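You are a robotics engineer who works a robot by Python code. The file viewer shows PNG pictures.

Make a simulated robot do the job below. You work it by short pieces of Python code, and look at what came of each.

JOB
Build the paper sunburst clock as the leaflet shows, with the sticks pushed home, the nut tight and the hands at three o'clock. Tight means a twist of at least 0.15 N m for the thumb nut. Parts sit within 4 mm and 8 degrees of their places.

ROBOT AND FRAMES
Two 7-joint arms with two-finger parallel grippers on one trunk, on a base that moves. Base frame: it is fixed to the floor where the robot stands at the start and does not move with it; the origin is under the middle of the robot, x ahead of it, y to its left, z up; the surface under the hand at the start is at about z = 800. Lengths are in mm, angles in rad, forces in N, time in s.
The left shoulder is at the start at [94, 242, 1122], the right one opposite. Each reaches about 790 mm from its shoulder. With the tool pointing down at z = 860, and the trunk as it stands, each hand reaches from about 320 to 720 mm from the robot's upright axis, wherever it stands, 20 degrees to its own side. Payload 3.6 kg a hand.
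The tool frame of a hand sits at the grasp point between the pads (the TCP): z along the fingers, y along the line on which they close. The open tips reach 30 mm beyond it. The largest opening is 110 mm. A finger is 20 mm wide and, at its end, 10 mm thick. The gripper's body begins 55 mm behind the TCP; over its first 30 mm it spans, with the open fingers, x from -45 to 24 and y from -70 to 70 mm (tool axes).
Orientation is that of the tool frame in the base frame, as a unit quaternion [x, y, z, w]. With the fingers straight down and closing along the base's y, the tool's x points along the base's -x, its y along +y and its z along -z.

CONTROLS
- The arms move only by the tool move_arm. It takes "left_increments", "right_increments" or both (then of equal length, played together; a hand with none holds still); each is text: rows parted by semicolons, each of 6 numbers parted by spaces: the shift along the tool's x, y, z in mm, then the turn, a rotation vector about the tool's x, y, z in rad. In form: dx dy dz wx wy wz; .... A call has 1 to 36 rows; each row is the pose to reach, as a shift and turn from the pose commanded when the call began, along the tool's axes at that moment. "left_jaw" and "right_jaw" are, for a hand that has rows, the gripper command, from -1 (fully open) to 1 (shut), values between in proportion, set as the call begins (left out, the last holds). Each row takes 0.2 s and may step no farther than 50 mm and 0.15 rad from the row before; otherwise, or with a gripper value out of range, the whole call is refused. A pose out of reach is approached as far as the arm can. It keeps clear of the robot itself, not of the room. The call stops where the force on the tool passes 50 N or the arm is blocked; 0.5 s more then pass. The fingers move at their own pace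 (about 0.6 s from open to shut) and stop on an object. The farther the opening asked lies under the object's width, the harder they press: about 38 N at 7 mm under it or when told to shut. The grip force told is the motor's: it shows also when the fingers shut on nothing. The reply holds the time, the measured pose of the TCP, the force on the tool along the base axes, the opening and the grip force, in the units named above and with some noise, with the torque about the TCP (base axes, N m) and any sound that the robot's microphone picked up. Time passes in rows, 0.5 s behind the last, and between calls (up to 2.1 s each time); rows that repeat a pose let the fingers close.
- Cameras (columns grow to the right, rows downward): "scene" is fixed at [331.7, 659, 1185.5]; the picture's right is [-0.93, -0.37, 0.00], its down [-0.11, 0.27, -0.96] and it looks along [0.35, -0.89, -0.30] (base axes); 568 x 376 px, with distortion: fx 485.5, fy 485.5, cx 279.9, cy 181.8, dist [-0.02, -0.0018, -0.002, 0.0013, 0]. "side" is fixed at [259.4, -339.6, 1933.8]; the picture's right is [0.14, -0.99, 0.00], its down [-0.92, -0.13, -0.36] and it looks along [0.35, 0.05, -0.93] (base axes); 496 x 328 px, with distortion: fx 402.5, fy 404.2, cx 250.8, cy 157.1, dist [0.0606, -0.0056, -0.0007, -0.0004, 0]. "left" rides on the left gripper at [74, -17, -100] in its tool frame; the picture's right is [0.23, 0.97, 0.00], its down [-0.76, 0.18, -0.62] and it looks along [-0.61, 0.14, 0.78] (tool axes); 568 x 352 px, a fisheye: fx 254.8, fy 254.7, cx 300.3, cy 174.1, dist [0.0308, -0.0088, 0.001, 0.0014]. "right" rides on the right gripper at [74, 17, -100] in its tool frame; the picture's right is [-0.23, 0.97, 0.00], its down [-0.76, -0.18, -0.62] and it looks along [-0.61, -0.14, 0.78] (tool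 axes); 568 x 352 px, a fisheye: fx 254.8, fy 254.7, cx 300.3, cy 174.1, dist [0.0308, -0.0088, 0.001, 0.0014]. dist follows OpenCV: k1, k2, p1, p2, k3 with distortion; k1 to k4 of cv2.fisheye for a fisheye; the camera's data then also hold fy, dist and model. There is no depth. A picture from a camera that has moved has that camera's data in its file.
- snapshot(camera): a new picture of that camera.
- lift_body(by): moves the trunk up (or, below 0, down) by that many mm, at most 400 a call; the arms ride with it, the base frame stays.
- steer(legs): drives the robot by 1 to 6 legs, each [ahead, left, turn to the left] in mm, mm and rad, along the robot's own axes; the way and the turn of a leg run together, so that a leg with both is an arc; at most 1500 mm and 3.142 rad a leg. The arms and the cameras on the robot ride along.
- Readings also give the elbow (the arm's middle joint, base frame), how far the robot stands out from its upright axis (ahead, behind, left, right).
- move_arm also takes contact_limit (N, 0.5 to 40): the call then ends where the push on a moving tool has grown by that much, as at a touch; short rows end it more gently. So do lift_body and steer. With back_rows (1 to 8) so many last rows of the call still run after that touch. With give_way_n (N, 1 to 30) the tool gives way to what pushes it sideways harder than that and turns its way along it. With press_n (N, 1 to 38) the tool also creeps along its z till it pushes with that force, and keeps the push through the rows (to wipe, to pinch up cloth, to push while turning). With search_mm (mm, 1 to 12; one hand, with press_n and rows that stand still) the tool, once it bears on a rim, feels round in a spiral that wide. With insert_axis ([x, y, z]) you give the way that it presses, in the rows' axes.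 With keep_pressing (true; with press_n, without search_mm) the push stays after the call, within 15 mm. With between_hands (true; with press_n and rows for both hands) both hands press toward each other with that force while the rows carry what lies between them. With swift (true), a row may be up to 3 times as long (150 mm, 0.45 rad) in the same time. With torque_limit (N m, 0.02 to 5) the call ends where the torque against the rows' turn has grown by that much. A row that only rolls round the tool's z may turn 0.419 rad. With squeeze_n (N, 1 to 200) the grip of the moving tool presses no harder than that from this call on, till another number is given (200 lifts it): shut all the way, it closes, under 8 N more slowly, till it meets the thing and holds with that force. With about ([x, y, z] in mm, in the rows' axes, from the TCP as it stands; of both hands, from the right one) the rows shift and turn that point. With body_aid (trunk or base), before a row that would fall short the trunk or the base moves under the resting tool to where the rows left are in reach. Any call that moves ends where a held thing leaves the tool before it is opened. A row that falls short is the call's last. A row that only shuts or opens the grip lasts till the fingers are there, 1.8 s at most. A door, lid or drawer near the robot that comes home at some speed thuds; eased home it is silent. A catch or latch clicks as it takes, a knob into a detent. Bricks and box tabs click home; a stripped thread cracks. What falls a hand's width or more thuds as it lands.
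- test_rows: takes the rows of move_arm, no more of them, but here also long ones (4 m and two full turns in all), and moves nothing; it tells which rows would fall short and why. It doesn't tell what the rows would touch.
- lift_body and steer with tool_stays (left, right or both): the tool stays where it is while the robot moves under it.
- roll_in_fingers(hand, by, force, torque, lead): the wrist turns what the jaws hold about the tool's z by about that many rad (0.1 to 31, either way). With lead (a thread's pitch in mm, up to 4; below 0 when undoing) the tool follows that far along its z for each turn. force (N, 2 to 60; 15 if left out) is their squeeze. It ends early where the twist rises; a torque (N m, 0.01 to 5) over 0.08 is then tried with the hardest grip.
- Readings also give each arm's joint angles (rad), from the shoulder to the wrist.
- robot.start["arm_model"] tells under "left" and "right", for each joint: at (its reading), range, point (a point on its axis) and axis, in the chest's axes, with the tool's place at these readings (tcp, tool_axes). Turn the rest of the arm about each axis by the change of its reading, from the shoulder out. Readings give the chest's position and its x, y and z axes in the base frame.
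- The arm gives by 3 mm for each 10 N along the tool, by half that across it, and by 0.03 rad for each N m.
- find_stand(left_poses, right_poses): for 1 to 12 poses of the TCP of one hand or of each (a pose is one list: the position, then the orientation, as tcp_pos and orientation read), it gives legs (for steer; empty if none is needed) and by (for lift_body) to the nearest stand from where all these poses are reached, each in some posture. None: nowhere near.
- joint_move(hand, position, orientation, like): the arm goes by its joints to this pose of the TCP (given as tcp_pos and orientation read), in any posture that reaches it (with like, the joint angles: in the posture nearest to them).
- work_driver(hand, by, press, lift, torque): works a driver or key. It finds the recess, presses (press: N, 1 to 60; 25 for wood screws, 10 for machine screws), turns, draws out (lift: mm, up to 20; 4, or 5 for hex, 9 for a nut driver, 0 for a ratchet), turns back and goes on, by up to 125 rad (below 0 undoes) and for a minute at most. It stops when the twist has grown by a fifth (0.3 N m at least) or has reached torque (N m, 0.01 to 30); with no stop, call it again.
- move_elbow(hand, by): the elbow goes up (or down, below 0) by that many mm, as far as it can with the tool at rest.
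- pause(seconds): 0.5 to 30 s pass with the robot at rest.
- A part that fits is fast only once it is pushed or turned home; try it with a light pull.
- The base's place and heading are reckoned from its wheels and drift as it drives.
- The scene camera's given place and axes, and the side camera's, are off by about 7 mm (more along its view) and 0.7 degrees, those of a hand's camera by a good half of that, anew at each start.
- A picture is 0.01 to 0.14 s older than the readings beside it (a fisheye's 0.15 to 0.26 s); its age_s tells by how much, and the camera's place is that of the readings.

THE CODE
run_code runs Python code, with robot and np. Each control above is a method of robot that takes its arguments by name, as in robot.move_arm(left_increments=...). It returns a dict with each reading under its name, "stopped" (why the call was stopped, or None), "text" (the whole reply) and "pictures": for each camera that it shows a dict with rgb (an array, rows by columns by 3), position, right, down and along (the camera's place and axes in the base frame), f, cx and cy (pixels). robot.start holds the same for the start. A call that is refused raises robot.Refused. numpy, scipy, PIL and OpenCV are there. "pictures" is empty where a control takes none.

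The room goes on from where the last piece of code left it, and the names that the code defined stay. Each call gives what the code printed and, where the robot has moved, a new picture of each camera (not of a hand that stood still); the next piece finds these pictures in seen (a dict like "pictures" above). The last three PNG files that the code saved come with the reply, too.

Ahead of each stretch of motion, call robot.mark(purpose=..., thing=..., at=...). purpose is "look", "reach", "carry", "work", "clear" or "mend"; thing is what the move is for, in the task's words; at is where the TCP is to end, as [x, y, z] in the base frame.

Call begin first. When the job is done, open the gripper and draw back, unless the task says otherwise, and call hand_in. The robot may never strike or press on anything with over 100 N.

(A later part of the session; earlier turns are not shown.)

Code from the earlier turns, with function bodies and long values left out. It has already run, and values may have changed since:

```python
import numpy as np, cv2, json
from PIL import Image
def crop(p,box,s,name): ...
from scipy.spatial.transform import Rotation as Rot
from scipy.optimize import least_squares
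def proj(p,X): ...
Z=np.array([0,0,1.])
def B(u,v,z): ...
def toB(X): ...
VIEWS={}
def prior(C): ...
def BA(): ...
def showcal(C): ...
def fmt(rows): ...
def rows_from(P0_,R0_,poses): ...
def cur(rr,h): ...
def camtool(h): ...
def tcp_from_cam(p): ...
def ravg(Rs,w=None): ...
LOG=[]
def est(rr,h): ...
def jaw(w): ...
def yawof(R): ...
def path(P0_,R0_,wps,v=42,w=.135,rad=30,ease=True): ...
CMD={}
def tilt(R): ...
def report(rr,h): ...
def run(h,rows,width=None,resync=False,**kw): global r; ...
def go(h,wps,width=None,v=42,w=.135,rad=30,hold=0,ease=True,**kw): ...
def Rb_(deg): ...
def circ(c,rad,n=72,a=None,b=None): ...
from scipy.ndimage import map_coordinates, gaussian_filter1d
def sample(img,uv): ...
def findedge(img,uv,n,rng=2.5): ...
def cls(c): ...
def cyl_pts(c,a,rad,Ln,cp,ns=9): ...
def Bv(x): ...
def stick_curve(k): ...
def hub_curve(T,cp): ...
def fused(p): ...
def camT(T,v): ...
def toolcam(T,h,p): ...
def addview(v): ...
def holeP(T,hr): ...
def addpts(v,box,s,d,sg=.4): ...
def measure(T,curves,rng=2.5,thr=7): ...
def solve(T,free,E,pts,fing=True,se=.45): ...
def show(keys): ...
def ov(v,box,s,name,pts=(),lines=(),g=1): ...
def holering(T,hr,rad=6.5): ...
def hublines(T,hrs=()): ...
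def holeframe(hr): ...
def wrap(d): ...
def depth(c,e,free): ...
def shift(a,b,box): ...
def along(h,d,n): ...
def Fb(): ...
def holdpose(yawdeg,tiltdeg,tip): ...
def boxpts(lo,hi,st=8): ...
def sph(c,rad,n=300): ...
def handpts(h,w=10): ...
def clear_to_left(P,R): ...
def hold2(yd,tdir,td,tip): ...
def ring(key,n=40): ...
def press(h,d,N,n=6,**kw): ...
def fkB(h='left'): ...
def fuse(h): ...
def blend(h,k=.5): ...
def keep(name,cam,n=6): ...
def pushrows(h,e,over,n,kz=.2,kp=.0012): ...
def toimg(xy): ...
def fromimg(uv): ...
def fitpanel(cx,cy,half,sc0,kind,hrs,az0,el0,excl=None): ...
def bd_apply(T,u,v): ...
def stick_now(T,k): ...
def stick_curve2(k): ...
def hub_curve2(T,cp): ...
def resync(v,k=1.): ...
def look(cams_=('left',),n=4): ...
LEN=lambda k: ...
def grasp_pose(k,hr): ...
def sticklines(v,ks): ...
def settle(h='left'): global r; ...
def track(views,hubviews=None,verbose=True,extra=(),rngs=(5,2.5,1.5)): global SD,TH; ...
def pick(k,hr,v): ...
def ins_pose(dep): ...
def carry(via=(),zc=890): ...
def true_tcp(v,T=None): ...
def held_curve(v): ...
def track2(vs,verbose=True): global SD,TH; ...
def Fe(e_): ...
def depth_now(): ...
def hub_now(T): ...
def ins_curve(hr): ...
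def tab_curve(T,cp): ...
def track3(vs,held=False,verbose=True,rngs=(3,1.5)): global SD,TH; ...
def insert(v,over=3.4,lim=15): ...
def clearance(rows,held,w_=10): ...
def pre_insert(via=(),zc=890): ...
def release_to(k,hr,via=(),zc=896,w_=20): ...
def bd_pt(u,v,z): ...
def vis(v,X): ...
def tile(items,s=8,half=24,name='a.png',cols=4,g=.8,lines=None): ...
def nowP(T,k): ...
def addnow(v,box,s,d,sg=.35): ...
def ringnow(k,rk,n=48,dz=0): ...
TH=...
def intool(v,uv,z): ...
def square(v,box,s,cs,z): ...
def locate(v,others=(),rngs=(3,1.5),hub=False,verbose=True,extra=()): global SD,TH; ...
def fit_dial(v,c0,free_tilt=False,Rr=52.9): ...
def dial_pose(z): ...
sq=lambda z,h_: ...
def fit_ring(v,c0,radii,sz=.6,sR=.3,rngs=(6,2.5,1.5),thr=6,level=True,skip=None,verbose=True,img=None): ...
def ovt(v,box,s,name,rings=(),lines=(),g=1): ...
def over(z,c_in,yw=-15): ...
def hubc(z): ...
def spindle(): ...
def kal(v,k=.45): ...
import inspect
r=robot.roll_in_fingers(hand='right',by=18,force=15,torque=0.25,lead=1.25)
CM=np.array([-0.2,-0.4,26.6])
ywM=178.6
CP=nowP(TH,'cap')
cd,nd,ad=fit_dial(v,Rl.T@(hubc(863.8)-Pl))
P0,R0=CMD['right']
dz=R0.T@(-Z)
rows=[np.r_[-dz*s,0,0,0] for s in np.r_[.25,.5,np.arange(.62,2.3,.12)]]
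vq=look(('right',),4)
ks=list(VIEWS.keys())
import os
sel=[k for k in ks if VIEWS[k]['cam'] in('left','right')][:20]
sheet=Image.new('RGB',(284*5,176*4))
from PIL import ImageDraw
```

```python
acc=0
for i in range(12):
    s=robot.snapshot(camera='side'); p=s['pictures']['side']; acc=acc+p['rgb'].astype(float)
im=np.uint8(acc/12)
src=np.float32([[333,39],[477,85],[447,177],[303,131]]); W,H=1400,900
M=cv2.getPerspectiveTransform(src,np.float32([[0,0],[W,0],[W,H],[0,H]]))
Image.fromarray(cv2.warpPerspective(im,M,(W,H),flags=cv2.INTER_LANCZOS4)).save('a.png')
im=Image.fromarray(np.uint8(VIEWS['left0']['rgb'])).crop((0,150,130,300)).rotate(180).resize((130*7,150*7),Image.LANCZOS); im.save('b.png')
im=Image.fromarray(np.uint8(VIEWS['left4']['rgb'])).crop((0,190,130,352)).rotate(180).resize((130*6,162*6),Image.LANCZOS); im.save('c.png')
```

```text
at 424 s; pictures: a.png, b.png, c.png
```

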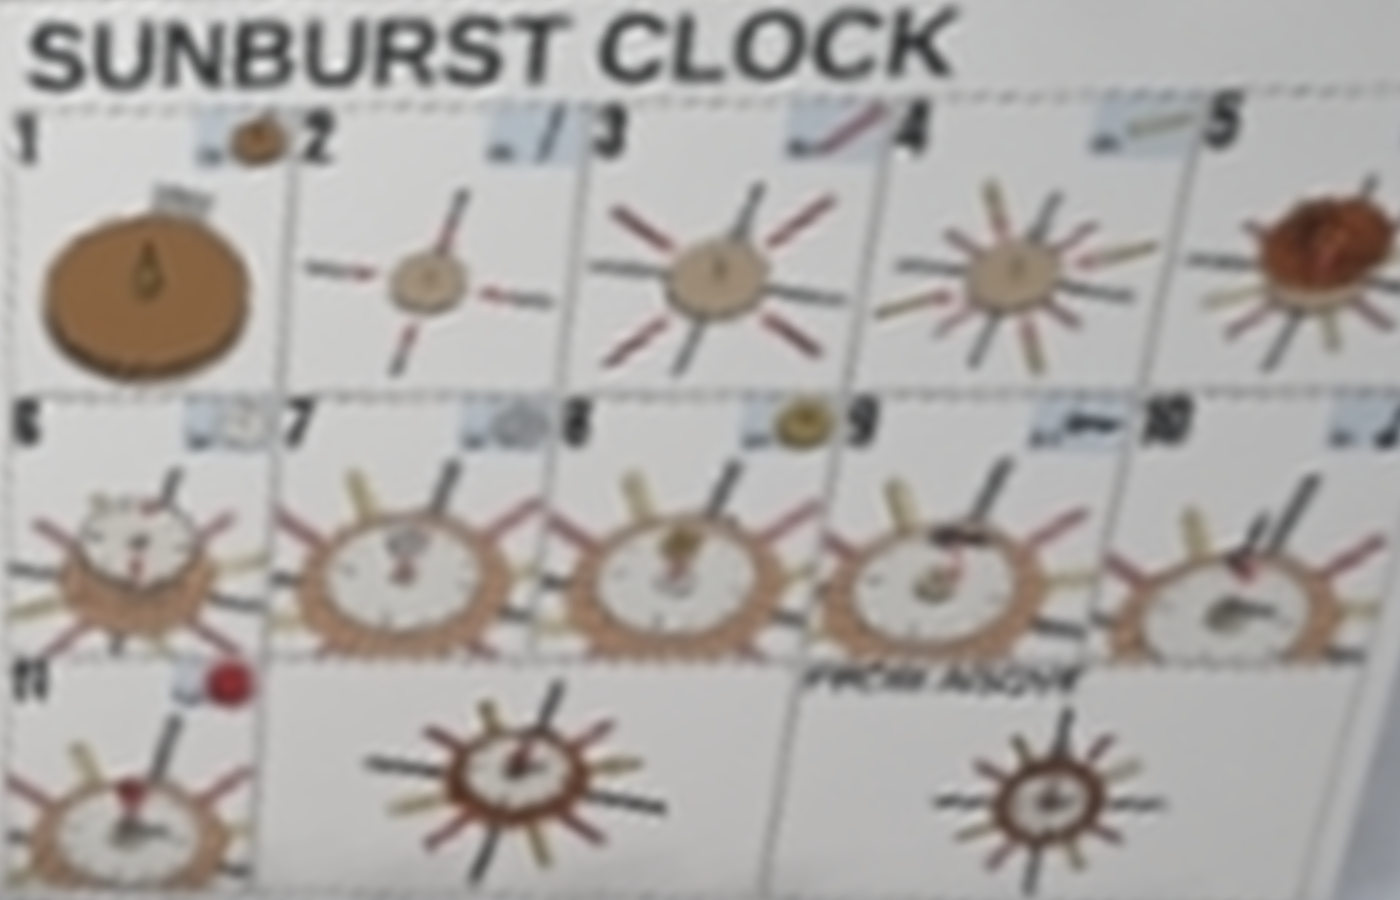

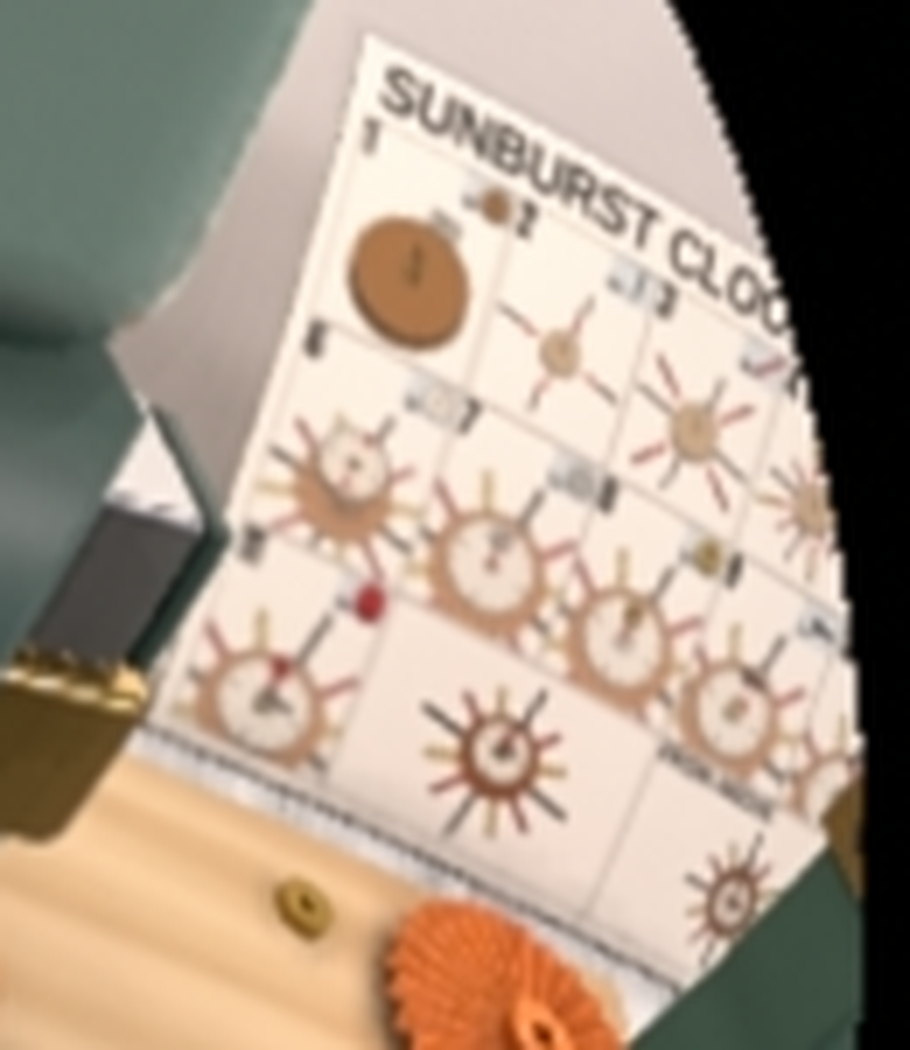

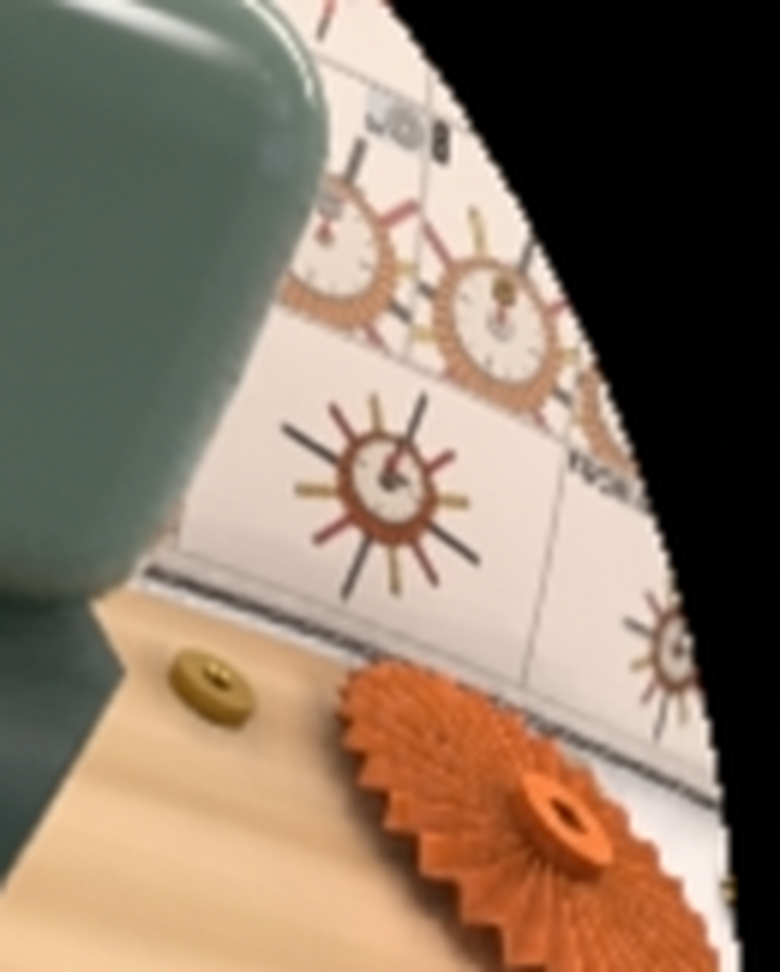

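```python
P0,R0=CMD['right']; dz=R0.T@(-Z)
robot.mark(purpose='mend',thing='minute hand',at=[float(a) for a in over(884,CM,ywM)[0]])
rows=[np.r_[dz*s,0,0,0] for s in (-5,-10,-15,-20,-25,-25,-20,-15.5,-12.5,-10,-8,-6.5,-5,-4,-3,-2,-1,0,.8,1.6,2.4,3.2,4,4.8,5.6)]
run('right',rows,contact_limit=9)
vq=look(('right',),6)
cd2,nd,ad=fit_dial(vq[0],cd)
crop(VIEWS[vq[0]],(272,105,328,160),15,'c.png')
```

```text
[429.2s] stop=stopped in row 25 (right hand): the force on the tool changed by as much as was asked; the commanded pose now lies on the row's line, as far along as the tool got B=[ -1.22  -1.91 910.94] yaw=178.21 tilt=[-5.94 -2.34] est-cmd=[0. 0. 0.] fk-est=[ 0.91  1.94 -0.62] F=[-0.5, -0.1, 1.8] T=[0.0, -0.02, 0.0] w=14.5 g=38.4 q=[1.911, 0.007, -1.808, 1.41, -1.892, 1.632, 0.913] {"right joints allow a turn about the tool's z of": [2.443, -3.84], 'stopped in row 25 (right hand)': "the force on the tool changed by as much as was asked; the commanded pose now lies on the row's line, as far along as the tool got"}
dial in tool [-0.02 -0.43 47.3 ] tilt vs level [-0.96  1.26] n 88 rms 0.06423457193159617 12 at 0.70 (marks +0.07)
at 429 s; pictures: scene, side, c.png
```

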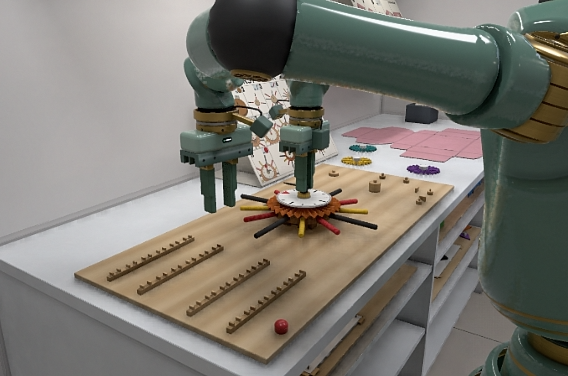

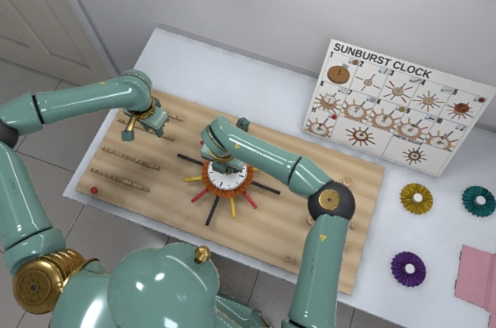

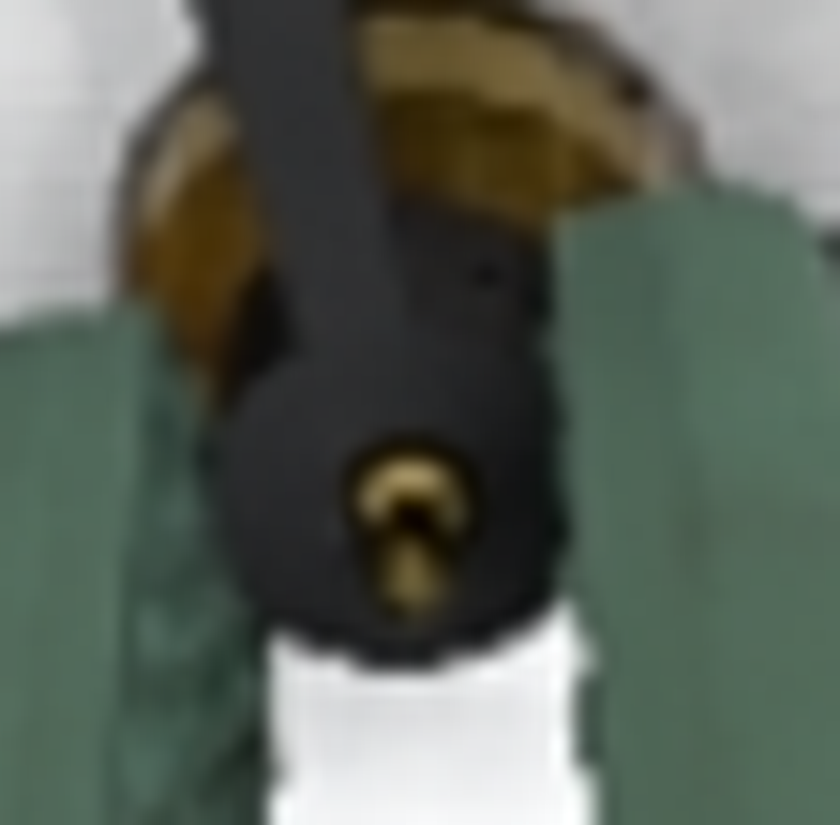

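```python
P0,R0=CMD['right']; dz=R0.T@(-Z)
rows=[np.r_[dz*s,0,0,0] for s in (0,0,.7,1.4,2.1,2.8,3.5,4.2)]
run('right',rows,width=0,squeeze_n=22,contact_limit=8)
vq=look(('right',),6)
cd2,nd,ad=fit_dial(vq[0],cd)
crop(VIEWS[vq[0]],(272,105,328,160),15,'c.png')
```

```text
[431.6s] stop=stopped in row 8 (right hand): the force on the tool changed by as much as was asked; the commanded pose now lies on the row's line, as far along as the tool got B=[ -0.93  -1.85 910.87] yaw=178.22 tilt=[-6.82 -0.72] est-cmd=[0. 0. 0.] fk-est=[ 0.88  0.94 -0.99] F=[-0.3, -0.2, 2.8] T=[0.01, 0.04, 0.01] w=14.9 g=23.7 q=[1.911, 0.007, -1.81, 1.408, -1.892, 1.634, 0.909] {"right joints allow a turn about the tool's z of": [2.443, -3.84], 'stopped in row 8 (right hand)': "the force on the tool changed by as much as was asked; the commanded pose now lies on the row's line, as far along as the tool got"}
dial in tool [-0.2  -0.4  47.29] tilt vs level [-1.39  1.36] n 89 rms 0.08430978743326369 12 at 0.75 (marks +0.12)
at 432 s; pictures: scene, side, c.png
```

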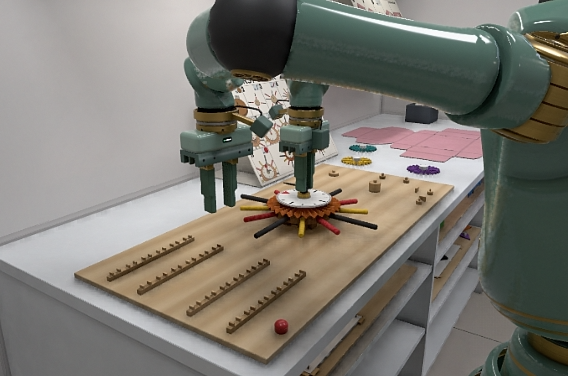

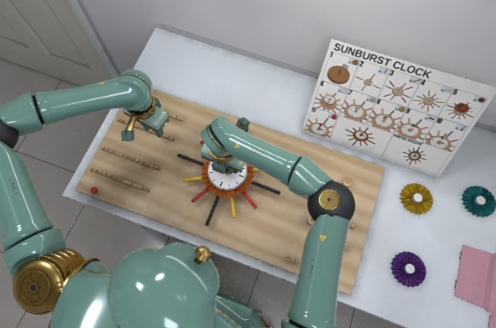

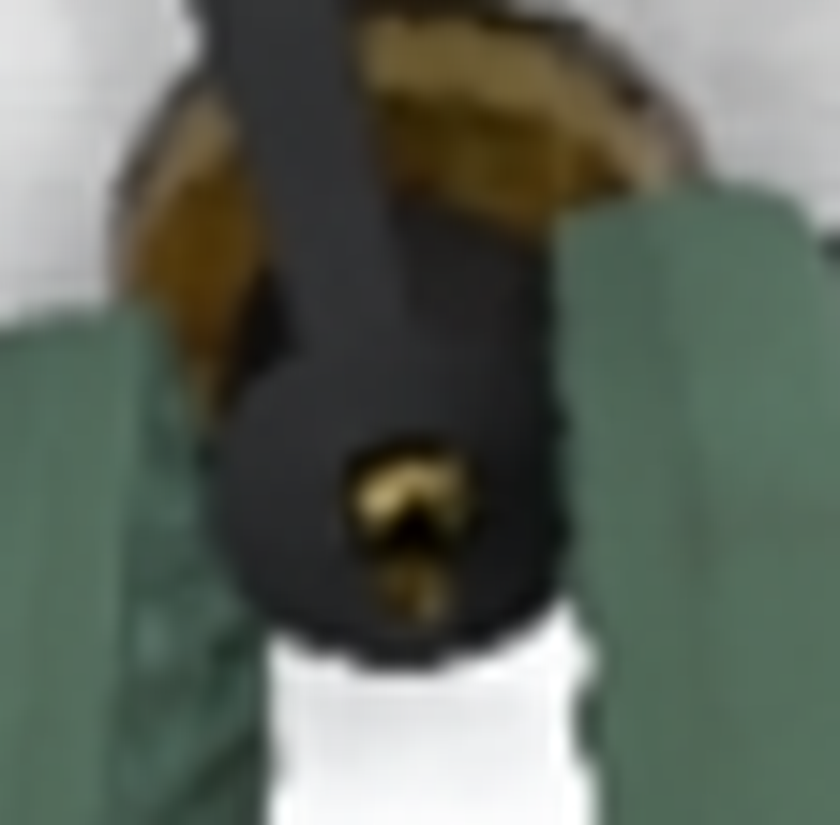

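```python
P0,R0=CMD['right']; dz=R0.T@(-Z)
off=np.array([-0.65,0.2,0])
rows=[np.r_[off*k+dz*s,0,0,0] for k,s in ((.5,-.7),(1,-.9),(1,-.3),(1,.5),(1,1.3),(1,2.1),(1,2.9),(1,3.7),(1,4.5))]
run('right',rows,contact_limit=7)
vq=look(('right',),6)
cd2,nd,ad=fit_dial(vq[0],cd)
crop(VIEWS[vq[0]],(272,105,328,160),15,'c.png')
```

```text
[433.8s] stop=stopped in row 8 (right hand): the force on the tool changed by as much as was asked; the commanded pose now lies on the row's line, as far along as the tool got B=[ -1.17  -1.91 910.87] yaw=178.22 tilt=[-6.83 -0.72] est-cmd=[0. 0. 0.] fk-est=[ 0.74  1.39 -1.1 ] F=[-0.6, 0.4, 1.6] T=[-0.01, 0.03, 0.05] w=14.9 g=23.9 q=[1.911, 0.007, -1.81, 1.41, -1.892, 1.632, 0.911] {"right joints allow a turn about the tool's z of": [2.443, -3.84], 'stopped in row 8 (right hand)': "the force on the tool changed by as much as was asked; the commanded pose now lies on the row's line, as far along as the tool got"}
dial in tool [-0.11 -0.41 47.3 ] tilt vs level [-1.14  1.5 ] n 87 rms 0.07442752948959395 12 at 0.80 (marks +0.05)
at 434 s; pictures: scene, side, c.png
```

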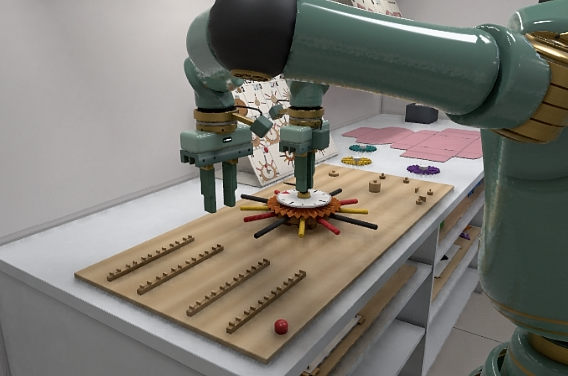

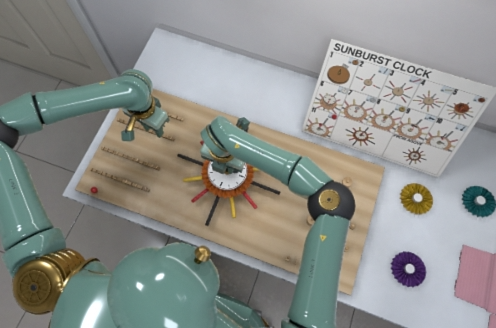

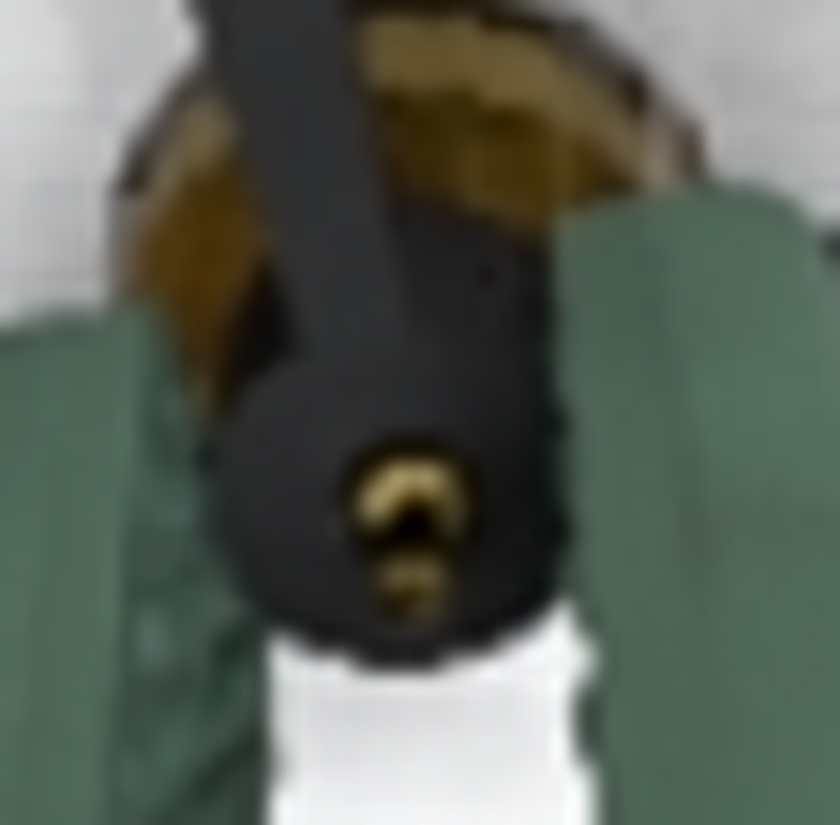

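```python
P0,R0=CMD['right']; dz=R0.T@(-Z)
off=np.array([1.35,-0.3,0])
rows=[np.r_[off*k+dz*s,0,0,0] for k,s in ((0,-1.5),(.5,-3),(1,-3),(1,-2.2),(1,-1.4),(1,-.6),(1,.2),(1,1),(1,1.8),(1,2.6),(1,3.4),(1,4.2),(1,5))]
run('right',rows,contact_limit=7)
vq=look(('right',),6)
cd2,nd,ad=fit_dial(vq[0],cd)
crop(VIEWS[vq[0]],(272,105,328,160),15,'c.png')
```

```text
[436.6s] stop=stopped in row 12 (right hand): the force on the tool changed by as much as was asked; the commanded pose now lies on the row's line, as far along as the tool got B=[ -0.94  -2.19 911.07] yaw=178.30 tilt=[-3.69  0.18] est-cmd=[0. 0. 0.] fk-est=[ 0.64  1.81 -0.59] F=[-1.9, 2.0, 1.4] T=[0.08, 0.06, -0.04] w=14.9 g=23.1 q=[1.911, 0.009, -1.808, 1.41, -1.89, 1.632, 0.909] {"right joints allow a turn about the tool's z of": [2.443, -3.84], 'heard': 'snap', 'stopped in row 12 (right hand)': "the force on the tool changed by as much as was asked; the commanded pose now lies on the row's line, as far along as the tool got"}
dial in tool [ 0.2  -0.58 47.18] tilt vs level [0.55 1.18] n 90 rms 0.07503556737398692 12 at 0.74 (marks +0.11)
at 437 s; pictures: scene, side, c.png
```

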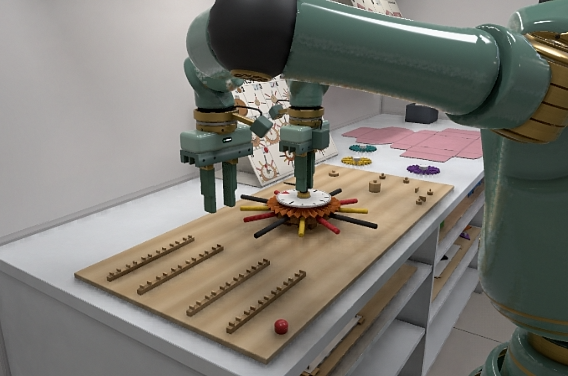

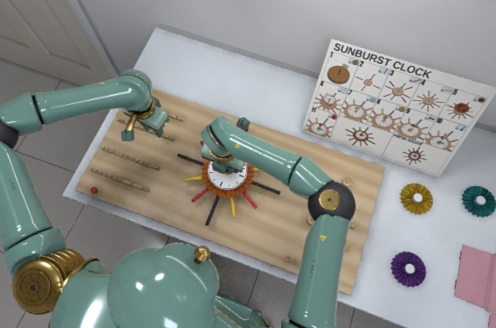

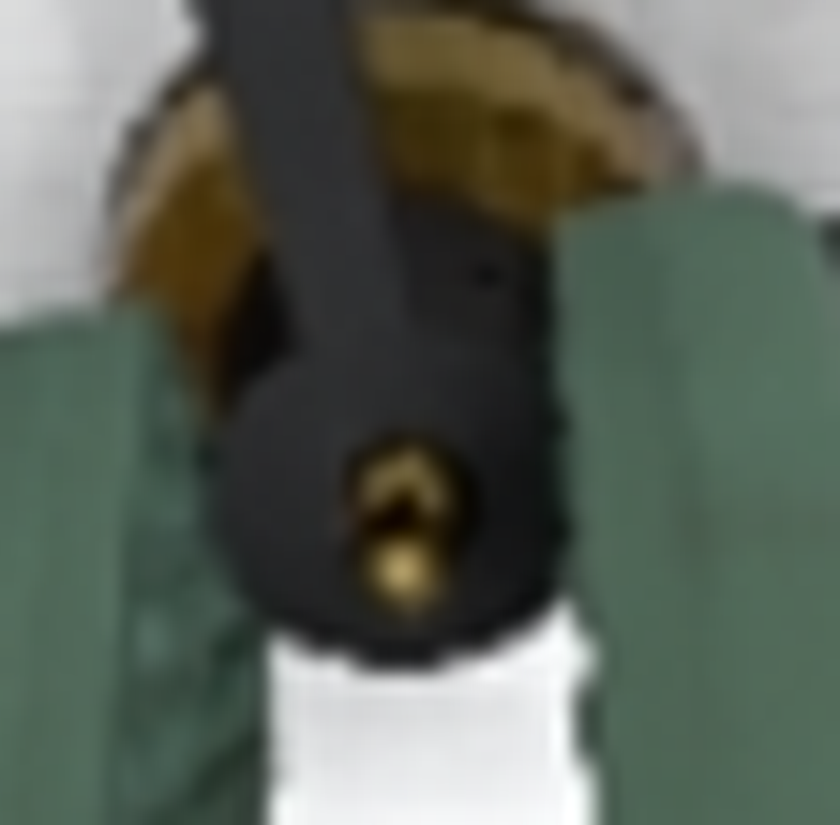

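```python
P0,R0=CMD['right']
robot.mark(purpose='clear',thing='minute hand',at=[float(a) for a in P0+30*Z])
run('right',[np.zeros(6)]*2,width=26)
vh=look(('right','left','scene','side'),6); v=vh[0]
Pl,Rl=locate(vh[0],vh[1:])
cd,nd,ad=fit_dial(v,Rl.T@(hubc(863.8)-Pl))
crop(VIEWS[v],(255,50,365,160),8,'c.png')
# cap: shape from the scene picture
cb=toB(CP); print(cb)
def dome(c,R,h):  # c: foot centre
    L=[circ(c,R),circ(c+h*Z,R)]
    q=camT(TH,vh[2]); d=c+h*Z-q['position']; d/=np.linalg.norm(d); a=np.cross(d,Z); a/=np.linalg.norm(a); b=np.cross(a,d)
    t=np.linspace(0,np.pi,30)[:,None]; L.append(c+h*Z+R*(np.cos(t)*a+np.sin(t)*b)); return L
ov(vh[2],(262,308,302,344),22,'b.png',lines=dome(B(cb[0]-.3,cb[1],810.3),8.8,7.5))
```

```text
[437.4s] stop=None B=[  0.29  -2.13 911.19] yaw=178.23 tilt=[-1.91 -6.03] est-cmd=[ 1.21 -0.21  0.12] fk-est=[ 0.26  0.27 -1.04] F=[-0.1, 1.2, 0.4] T=[0.0, 0.0, 0.01] w=25.4 g=0.1 q=[1.911, 0.016, -1.808, 1.419, -1.895, 1.625, 0.916] {'left_mean force': [0.14, -0.04, 0.03], 'right_mean force': [-0.68, 1.01, 1.29], "right joints allow a turn about the tool's z of": [2.443, -3.84]}
hub 0.79 -2.2 -11.4 N [ 1.46 -1.46 -1.09] +- [0.27 0.27 0.27] tcp [  1.76  -3.78 910.82] yaw 178.28 tilt [ 0.08 -6.94] n 129
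dial in tool [-1.65 -1.15 47.27] tilt vs level [-0.65  2.01] n 84 rms 0.0811105932184662 12 at 0.58 (marks -0.05)
[-169.7   340.84  816.29]
at 437 s; pictures: scene, right, side, c.png, b.png
```

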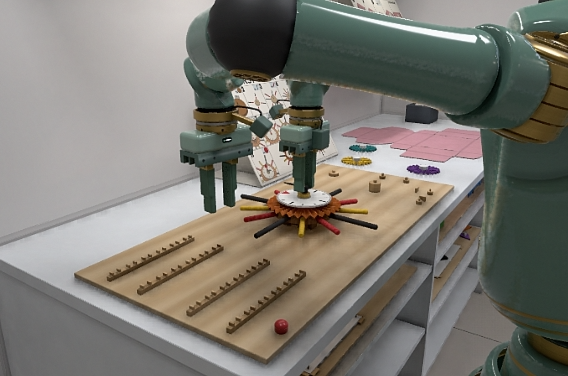

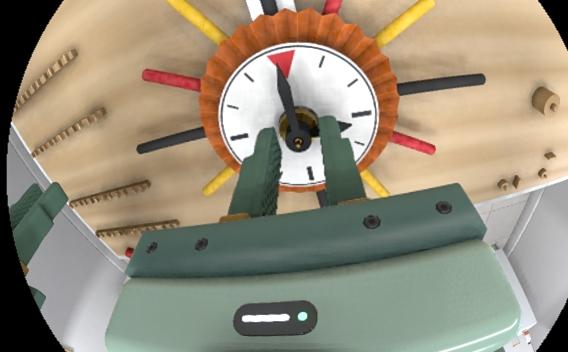

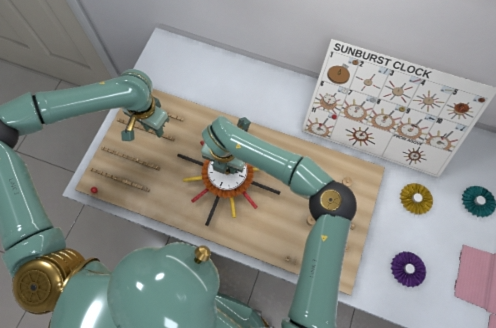

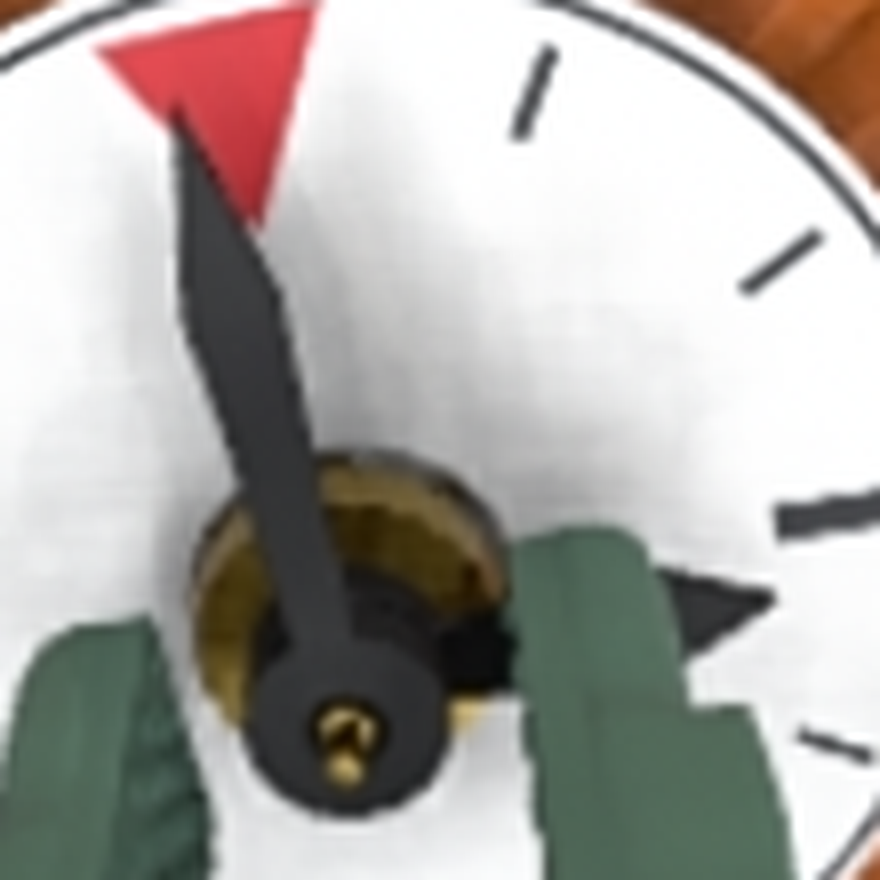

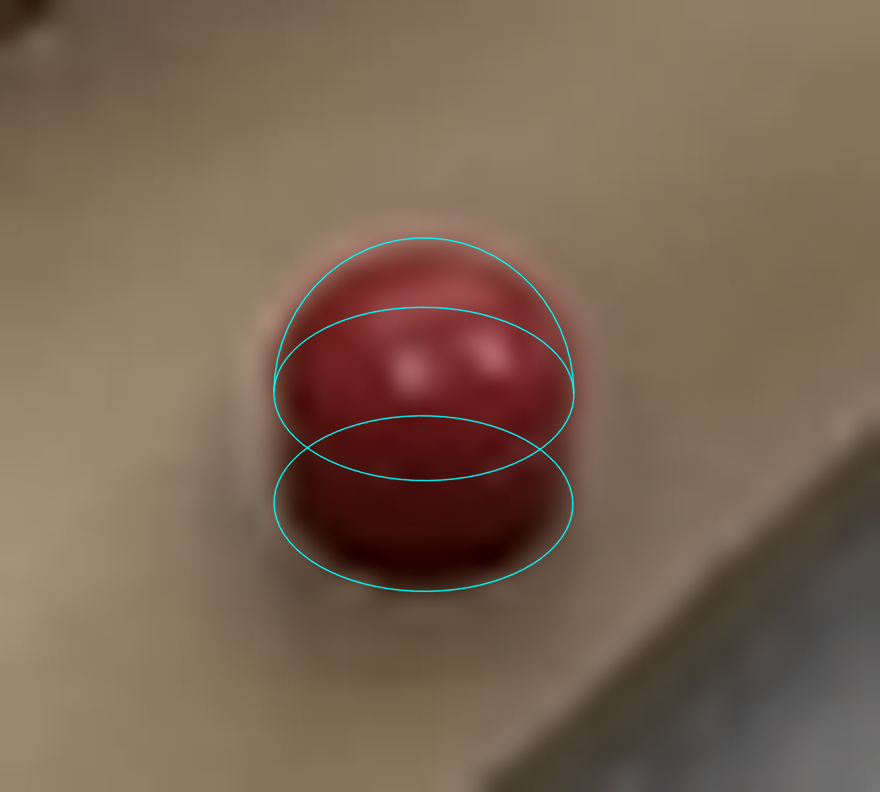

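```python
def run2(rowsL,rowsR,wL=None,wR=None,**kw):
    global r
    n=max(len(rowsL),len(rowsR)); rowsL=rowsL+[rowsL[-1]]*(n-len(rowsL)); rowsR=rowsR+[rowsR[-1]]*(n-len(rowsR))
    a={'left_increments':fmt(rowsL),'right_increments':fmt(rowsR)}
    t_=robot.test_rows(**a)['text']; print(t_[:250]); assert t_.startswith('every')
    if wL is not None: a['left_jaw']=jaw(wL)
    if wR is not None: a['right_jaw']=jaw(wR)
    r=robot.move_arm(**a,**kw)
    for h,rows in (('left',rowsL),('right',rowsR)):
        P,R=CMD[h]
        CMD[h]=est(r,h) if r['stopped'] else (P+R@np.array(rows[-1][:3]),R@Rot.from_rotvec(rows[-1][3:]).as_matrix())
        report(r,h)
CMD['right']=(0.5*(CMD['right'][0]+Pl),ravg([CMD['right'][1],Rl],[.5,.5]))
P0,R0=CMD['right']
rowsR=path(P0,R0,[(P0+40*Z,R0),(B(0,-190,950),Rb_(178))],36,.135,18,True)
print([np.round(toB(P0+R0@q[:3]),0).tolist() for q in rowsR])
PL,RL=CMD['left']; print(toB(PL),toB(est(r,'left')[0]))
cx_=np.array([cb[0]-.3,cb[1]])
rowsL=path(PL,RL,[(B(cx_[0],cx_[1],882),Rb_(-10)),(B(cx_[0],cx_[1],862),Rb_(-10))],36,.135,25,True); rowsL+=[rowsL[-1]]*2
print([np.round(toB(PL+RL@q[:3]),0).tolist() for q in rowsL])
robot.mark(purpose='reach',thing='red cap',at=[float(a) for a in B(cx_[0],cx_[1],843)])
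run2(rowsL,rowsR,wL=32)
vn=look(('left','right','scene','side'),6); v=vn[0]; Pw,Rw=true_tcp(v); print(toB(Pw))
def domeL(c,R,h,vv_):
    L=[circ(c,R),circ(c+h*Z,R)]
    q=camT(TH,vv_); d=c+h*Z-q['position']; d/=np.linalg.norm(d); a=np.cross(d,Z); a/=np.linalg.norm(a); b=np.cross(a,d)
    t=np.linspace(0,np.pi,30)[:,None]; L.append(c+h*Z+R*(np.cos(t)*a+np.sin(t)*b)); return L
ov(v,(260,90,340,160),11,'a.png',lines=domeL(B(cx_[0],cx_[1],810.3),8.8,7.5,v))
ov(vn[1],(30,60,190,200),6,'b.png',lines=spindle())
```

```text
[[0.0, -3.0, 928.0], [0.0, -20.0, 951.0], [0.0, -53.0, 951.0], [0.0, -87.0, 951.0], [0.0, -120.0, 950.0], [0.0, -154.0, 950.0], [0.0, -178.0, 950.0], [0.0, -190.0, 950.0]]
[ 25. 225. 935.] [ 26.56 225.37 932.9 ]
[[11.0, 233.0, 931.0], [-16.0, 249.0, 924.0], [-44.0, 266.0, 916.0], [-71.0, 282.0, 909.0], [-99.0, 298.0, 901.0], [-126.0, 315.0, 894.0], [-154.0, 331.0, 886.0], [-170.0, 341.0, 874.0], [-170.0, 341.0, 862.0], [-170.0, 341.0, 862.0], [-170.0, 341.0, 862.0]]
every row is in reach
[440.5s] stop=None B=[-168.08  342.46  860.88] yaw=-10.32 tilt=[-3.75  9.03] est-cmd=[ 2.22  1.17 -1.12] fk-est=[0.02 0.35 0.16] F=[0.4, -0.3, 0.0] T=[0.0, 0.01, 0.0] w=31.5 g=0.0 q=[2.087, 1.696, -2.136, 2.349, 1.885, -1.7, 1.014] {'left_mean force': [0.11, 0.12, 0.04], 'right_mean force': [-0.21, 0.2, -0.1], "left joints allow a turn about the tool's z of": [4.014, -1.92], "right joints allow a turn about the tool's z of": [2.793, -3.665]}
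[440.5s] stop=None B=[  -0.68 -188.55  950.79] yaw=178.24 tilt=[-2.36 -0.14] est-cmd=[-0.36  1.56  0.79] fk-est=[ 0.59  0.41 -1.41] F=[-0.4, -0.2, 0.2] T=[0.03, 0.0, 0.0] w=25.5 g=0.0 q=[2.053, 0.576, -1.859, 1.838, -1.887, 1.658, 0.742] {'left_mean force': [0.11, 0.12, 0.04], 'right_mean force': [-0.21, 0.2, -0.1], "left joints allow a turn about the tool's z of": [4.014, -1.92], "right joints allow a turn about the tool's z of": [2.793, -3.665]}
[-168.1   342.58  860.94]
at 440 s; pictures: scene, right, left, side, a.png, b.png
```

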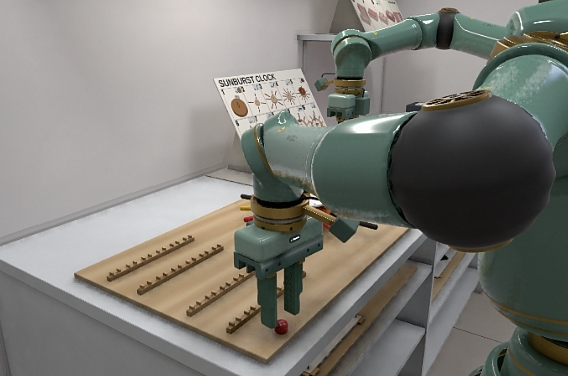

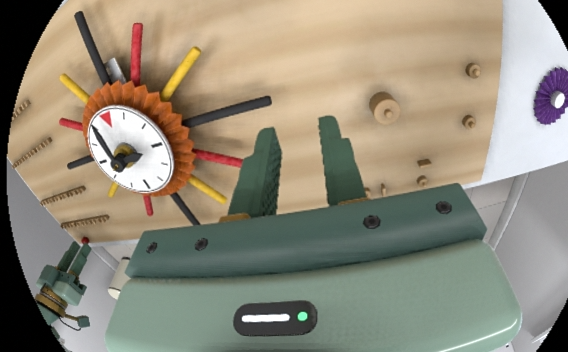

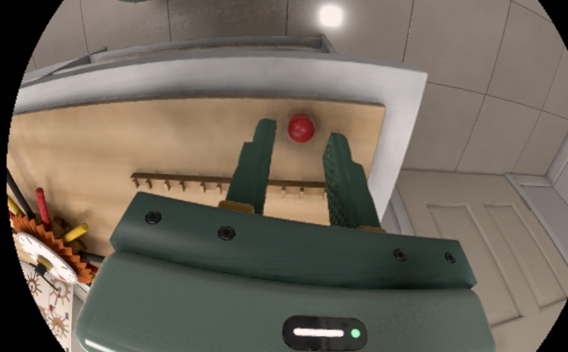

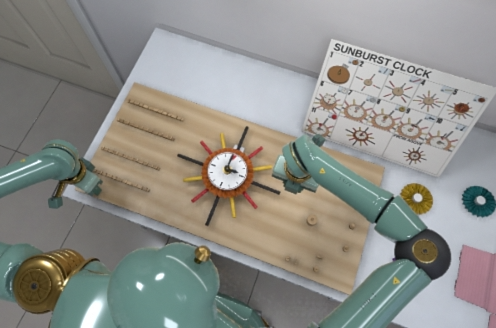

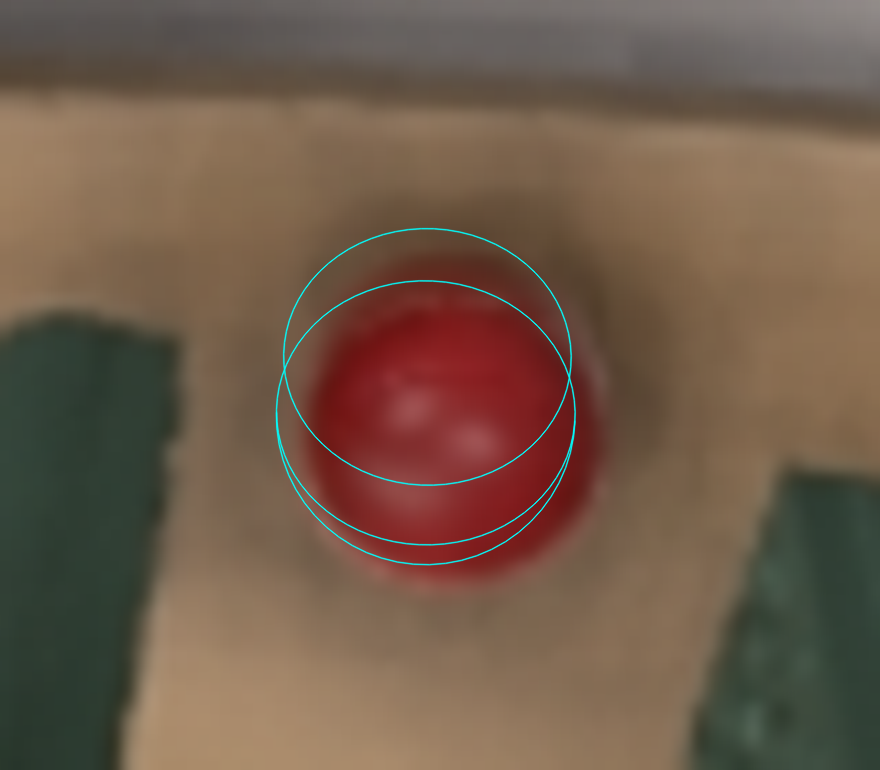

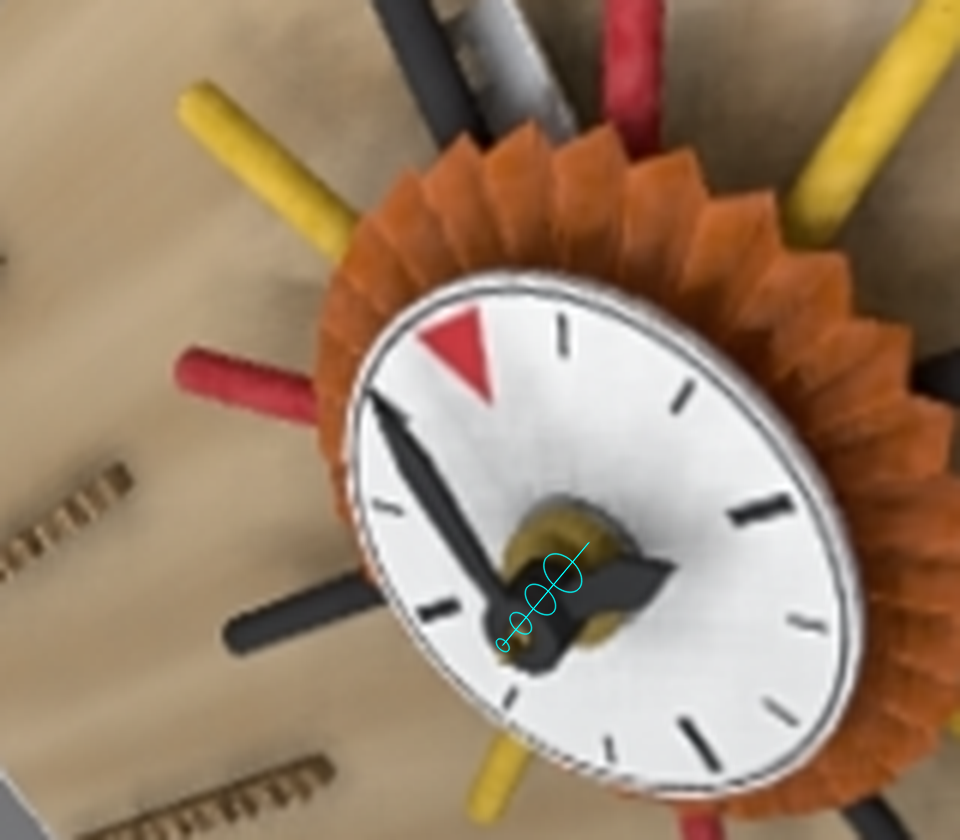

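```python
from scipy.spatial import ConvexHull
def cap_pts(c,R,h,n):   # c foot centre in tool, n up in tool
    a=np.cross([0,1,0],n); a/=np.linalg.norm(a); b=np.cross(n,a); t=np.linspace(0,2*np.pi,90,endpoint=False)[:,None]; o=np.cos(t)*a+np.sin(t)*b
    P=[c+R*o]+[c+(h+R*np.sin(e))*n+R*np.cos(e)*o for e in np.linspace(0,np.pi/2,25)]
    return np.vstack(P)
def support(uv,D): return (uv@D.T).max(0)
def fit_cap(v,c0,R=8.8,h=7.5,sz=.05,sR=1,sh=2,level=True,n=None,skip=None):
    p=VIEWS[v]; tc=toolcam(TH,p['cam'],p); Pw,Rw=true_tcp(v); n=Rw.T@Z if n is None else n
    im=p['rgb'].astype(np.float32); x0=np.r_[c0,R,h]; x=x0.copy()
    an=np.linspace(0,2*np.pi,72,endpoint=False); D=np.c_[np.cos(an),np.sin(an)]
    for rng in (5,2.5,2):
        uv=proj(tc,cap_pts(x[:3],x[3],x[4],n)); i=(uv@D.T).argmax(0); e0=uv[i]
        ts=np.arange(-rng-1,rng+1.01,.1); pr=sample(im,e0[:,None]+ts[None,:,None]*D[:,None])
        g=pr[...,1]; rd=(pr[...,0]-pr[...,1])/(pr.sum(-1)+20)
        cin=pr[:,:8].mean(1); cout=pr[:,-8:].mean(1); ax=cout-cin; f=((pr-cin[:,None])*ax[:,None]).sum(-1)/((ax**2).sum(-1)[:,None]+1e-6)
        gr=gaussian_filter1d(f,4,axis=1,order=1); k=gr[:,8:-8].argmax(1)+8; e=e0+ts[k][:,None]*D
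        ok=(cls(cout)!='g')&(np.linalg.norm(ax,axis=1)>20)
        if skip is not None: ok&=~skip(D)
        m=(e*D).sum(1)
        s=least_squares(lambda x:np.r_[(support(proj(tc,cap_pts(x[:3],x[3],x[4],n)),D)-m)[ok]/.3,(x[2]-x0[2])/sz,(x[3]-x0[3])/sR,(x[4]-x0[4])/sh],x,loss='soft_l1'); x=s.x
    print('cap foot in tool',x[:3],'R,h',x[3:],'n',ok.sum(),'med',np.median(np.abs(s.fun)).round(2))
    return x,e[ok]
def show_cap(v,x,e,box,s,name,n=None,lines=()):
    Pw,Rw=true_tcp(v); n=Rw.T@Z if n is None else n; P=cap_pts(x[:3],x[3],x[4],n); tc=toolcam(TH,VIEWS[v]['cam'],VIEWS[v]); hl=ConvexHull(proj(tc,P)).vertices
    im=ov(v,box,s,None,lines=[Pw+P[np.r_[hl,hl[0]]]@Rw.T]+list(lines))
    for u in (e-np.array(box[:2])+.5)*s-.5: cv2.circle(im,(int(u[0]),int(u[1])),2,(255,255,0),-1)
    Image.fromarray(im).save(name)
c0=Rw.T@(B(cx_[0]+1,cx_[1]+1.5,810.4)-Pw)
x,e=fit_cap(v,c0); show_cap(v,x,e,(275,100,330,155),15,'a.png')
print(toB(Pw+Rw@x[:3]))
```

```text
cap foot in tool [ 0.44  0.1  50.54] R,h [8.3  8.15] n 72 med 0.95
[-168.92  342.49  810.4 ]
at 440 s; pictures: a.png
```

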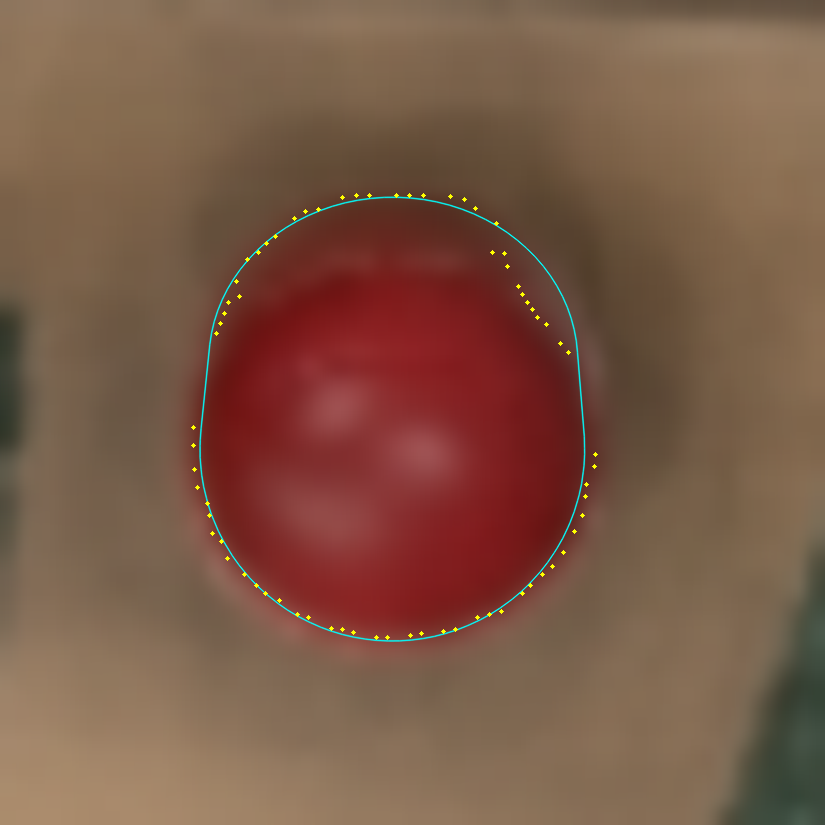

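```python
rows=[np.r_[0.3*min(1,s/5),0,s,0,0,0] for s in (4.5,9.5,14,17,18.2)]
run('left',rows,width=26,contact_limit=3)
run('left',[np.zeros(6)],width=0,squeeze_n=24)
vg=look(('left','scene'),6); v=vg[0]; Pw,Rw=true_tcp(v); print(toB(Pw))
x,e=fit_cap(v,[0,0,Pw[2]-810.4],R=8.6,h=8); show_cap(v,x,e,(275,108,330,163),15,'a.png')
crop(VIEWS[vg[1]],(255,300,310,350),16,'b.png')
```

```text
[441.8s] stop=None B=[-169.53  342.32  843.68] yaw=-10.53 tilt=[-0.51  5.39] est-cmd=[ 1.06  1.23 -0.12] fk-est=[-0.22  0.51  0.49] F=[0.4, -0.5, -0.3] T=[0.0, 0.0, -0.04] w=25.5 g=0.1 q=[2.053, 1.684, -2.173, 2.339, 1.805, -1.625, 0.993] {"left joints allow a turn about the tool's z of": [4.014, -1.92]}
[442.6s] stop=None B=[-169.23  342.03  844.07] yaw=-10.54 tilt=[-0.48  5.57] est-cmd=[1.29 0.88 0.27] fk-est=[0.28 0.38 0.68] F=[1.0, 0.5, 0.5] T=[-0.01, -0.01, -0.01] w=17.4 g=22.6 q=[2.053, 1.682, -2.171, 2.339, 1.806, -1.625, 0.995] {'left_mean force': [0.17, 0.05, 0.77], 'right_mean force': [-0.2, -0.2, -0.04], "left joints allow a turn about the tool's z of": [4.014, -1.92]}
[-169.16  342.17  844.29]
cap foot in tool [-1.03  0.06 33.89] R,h [8.77 6.4 ] n 60 med 0.54
at 443 s; pictures: scene, left, side, a.png, b.png
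```

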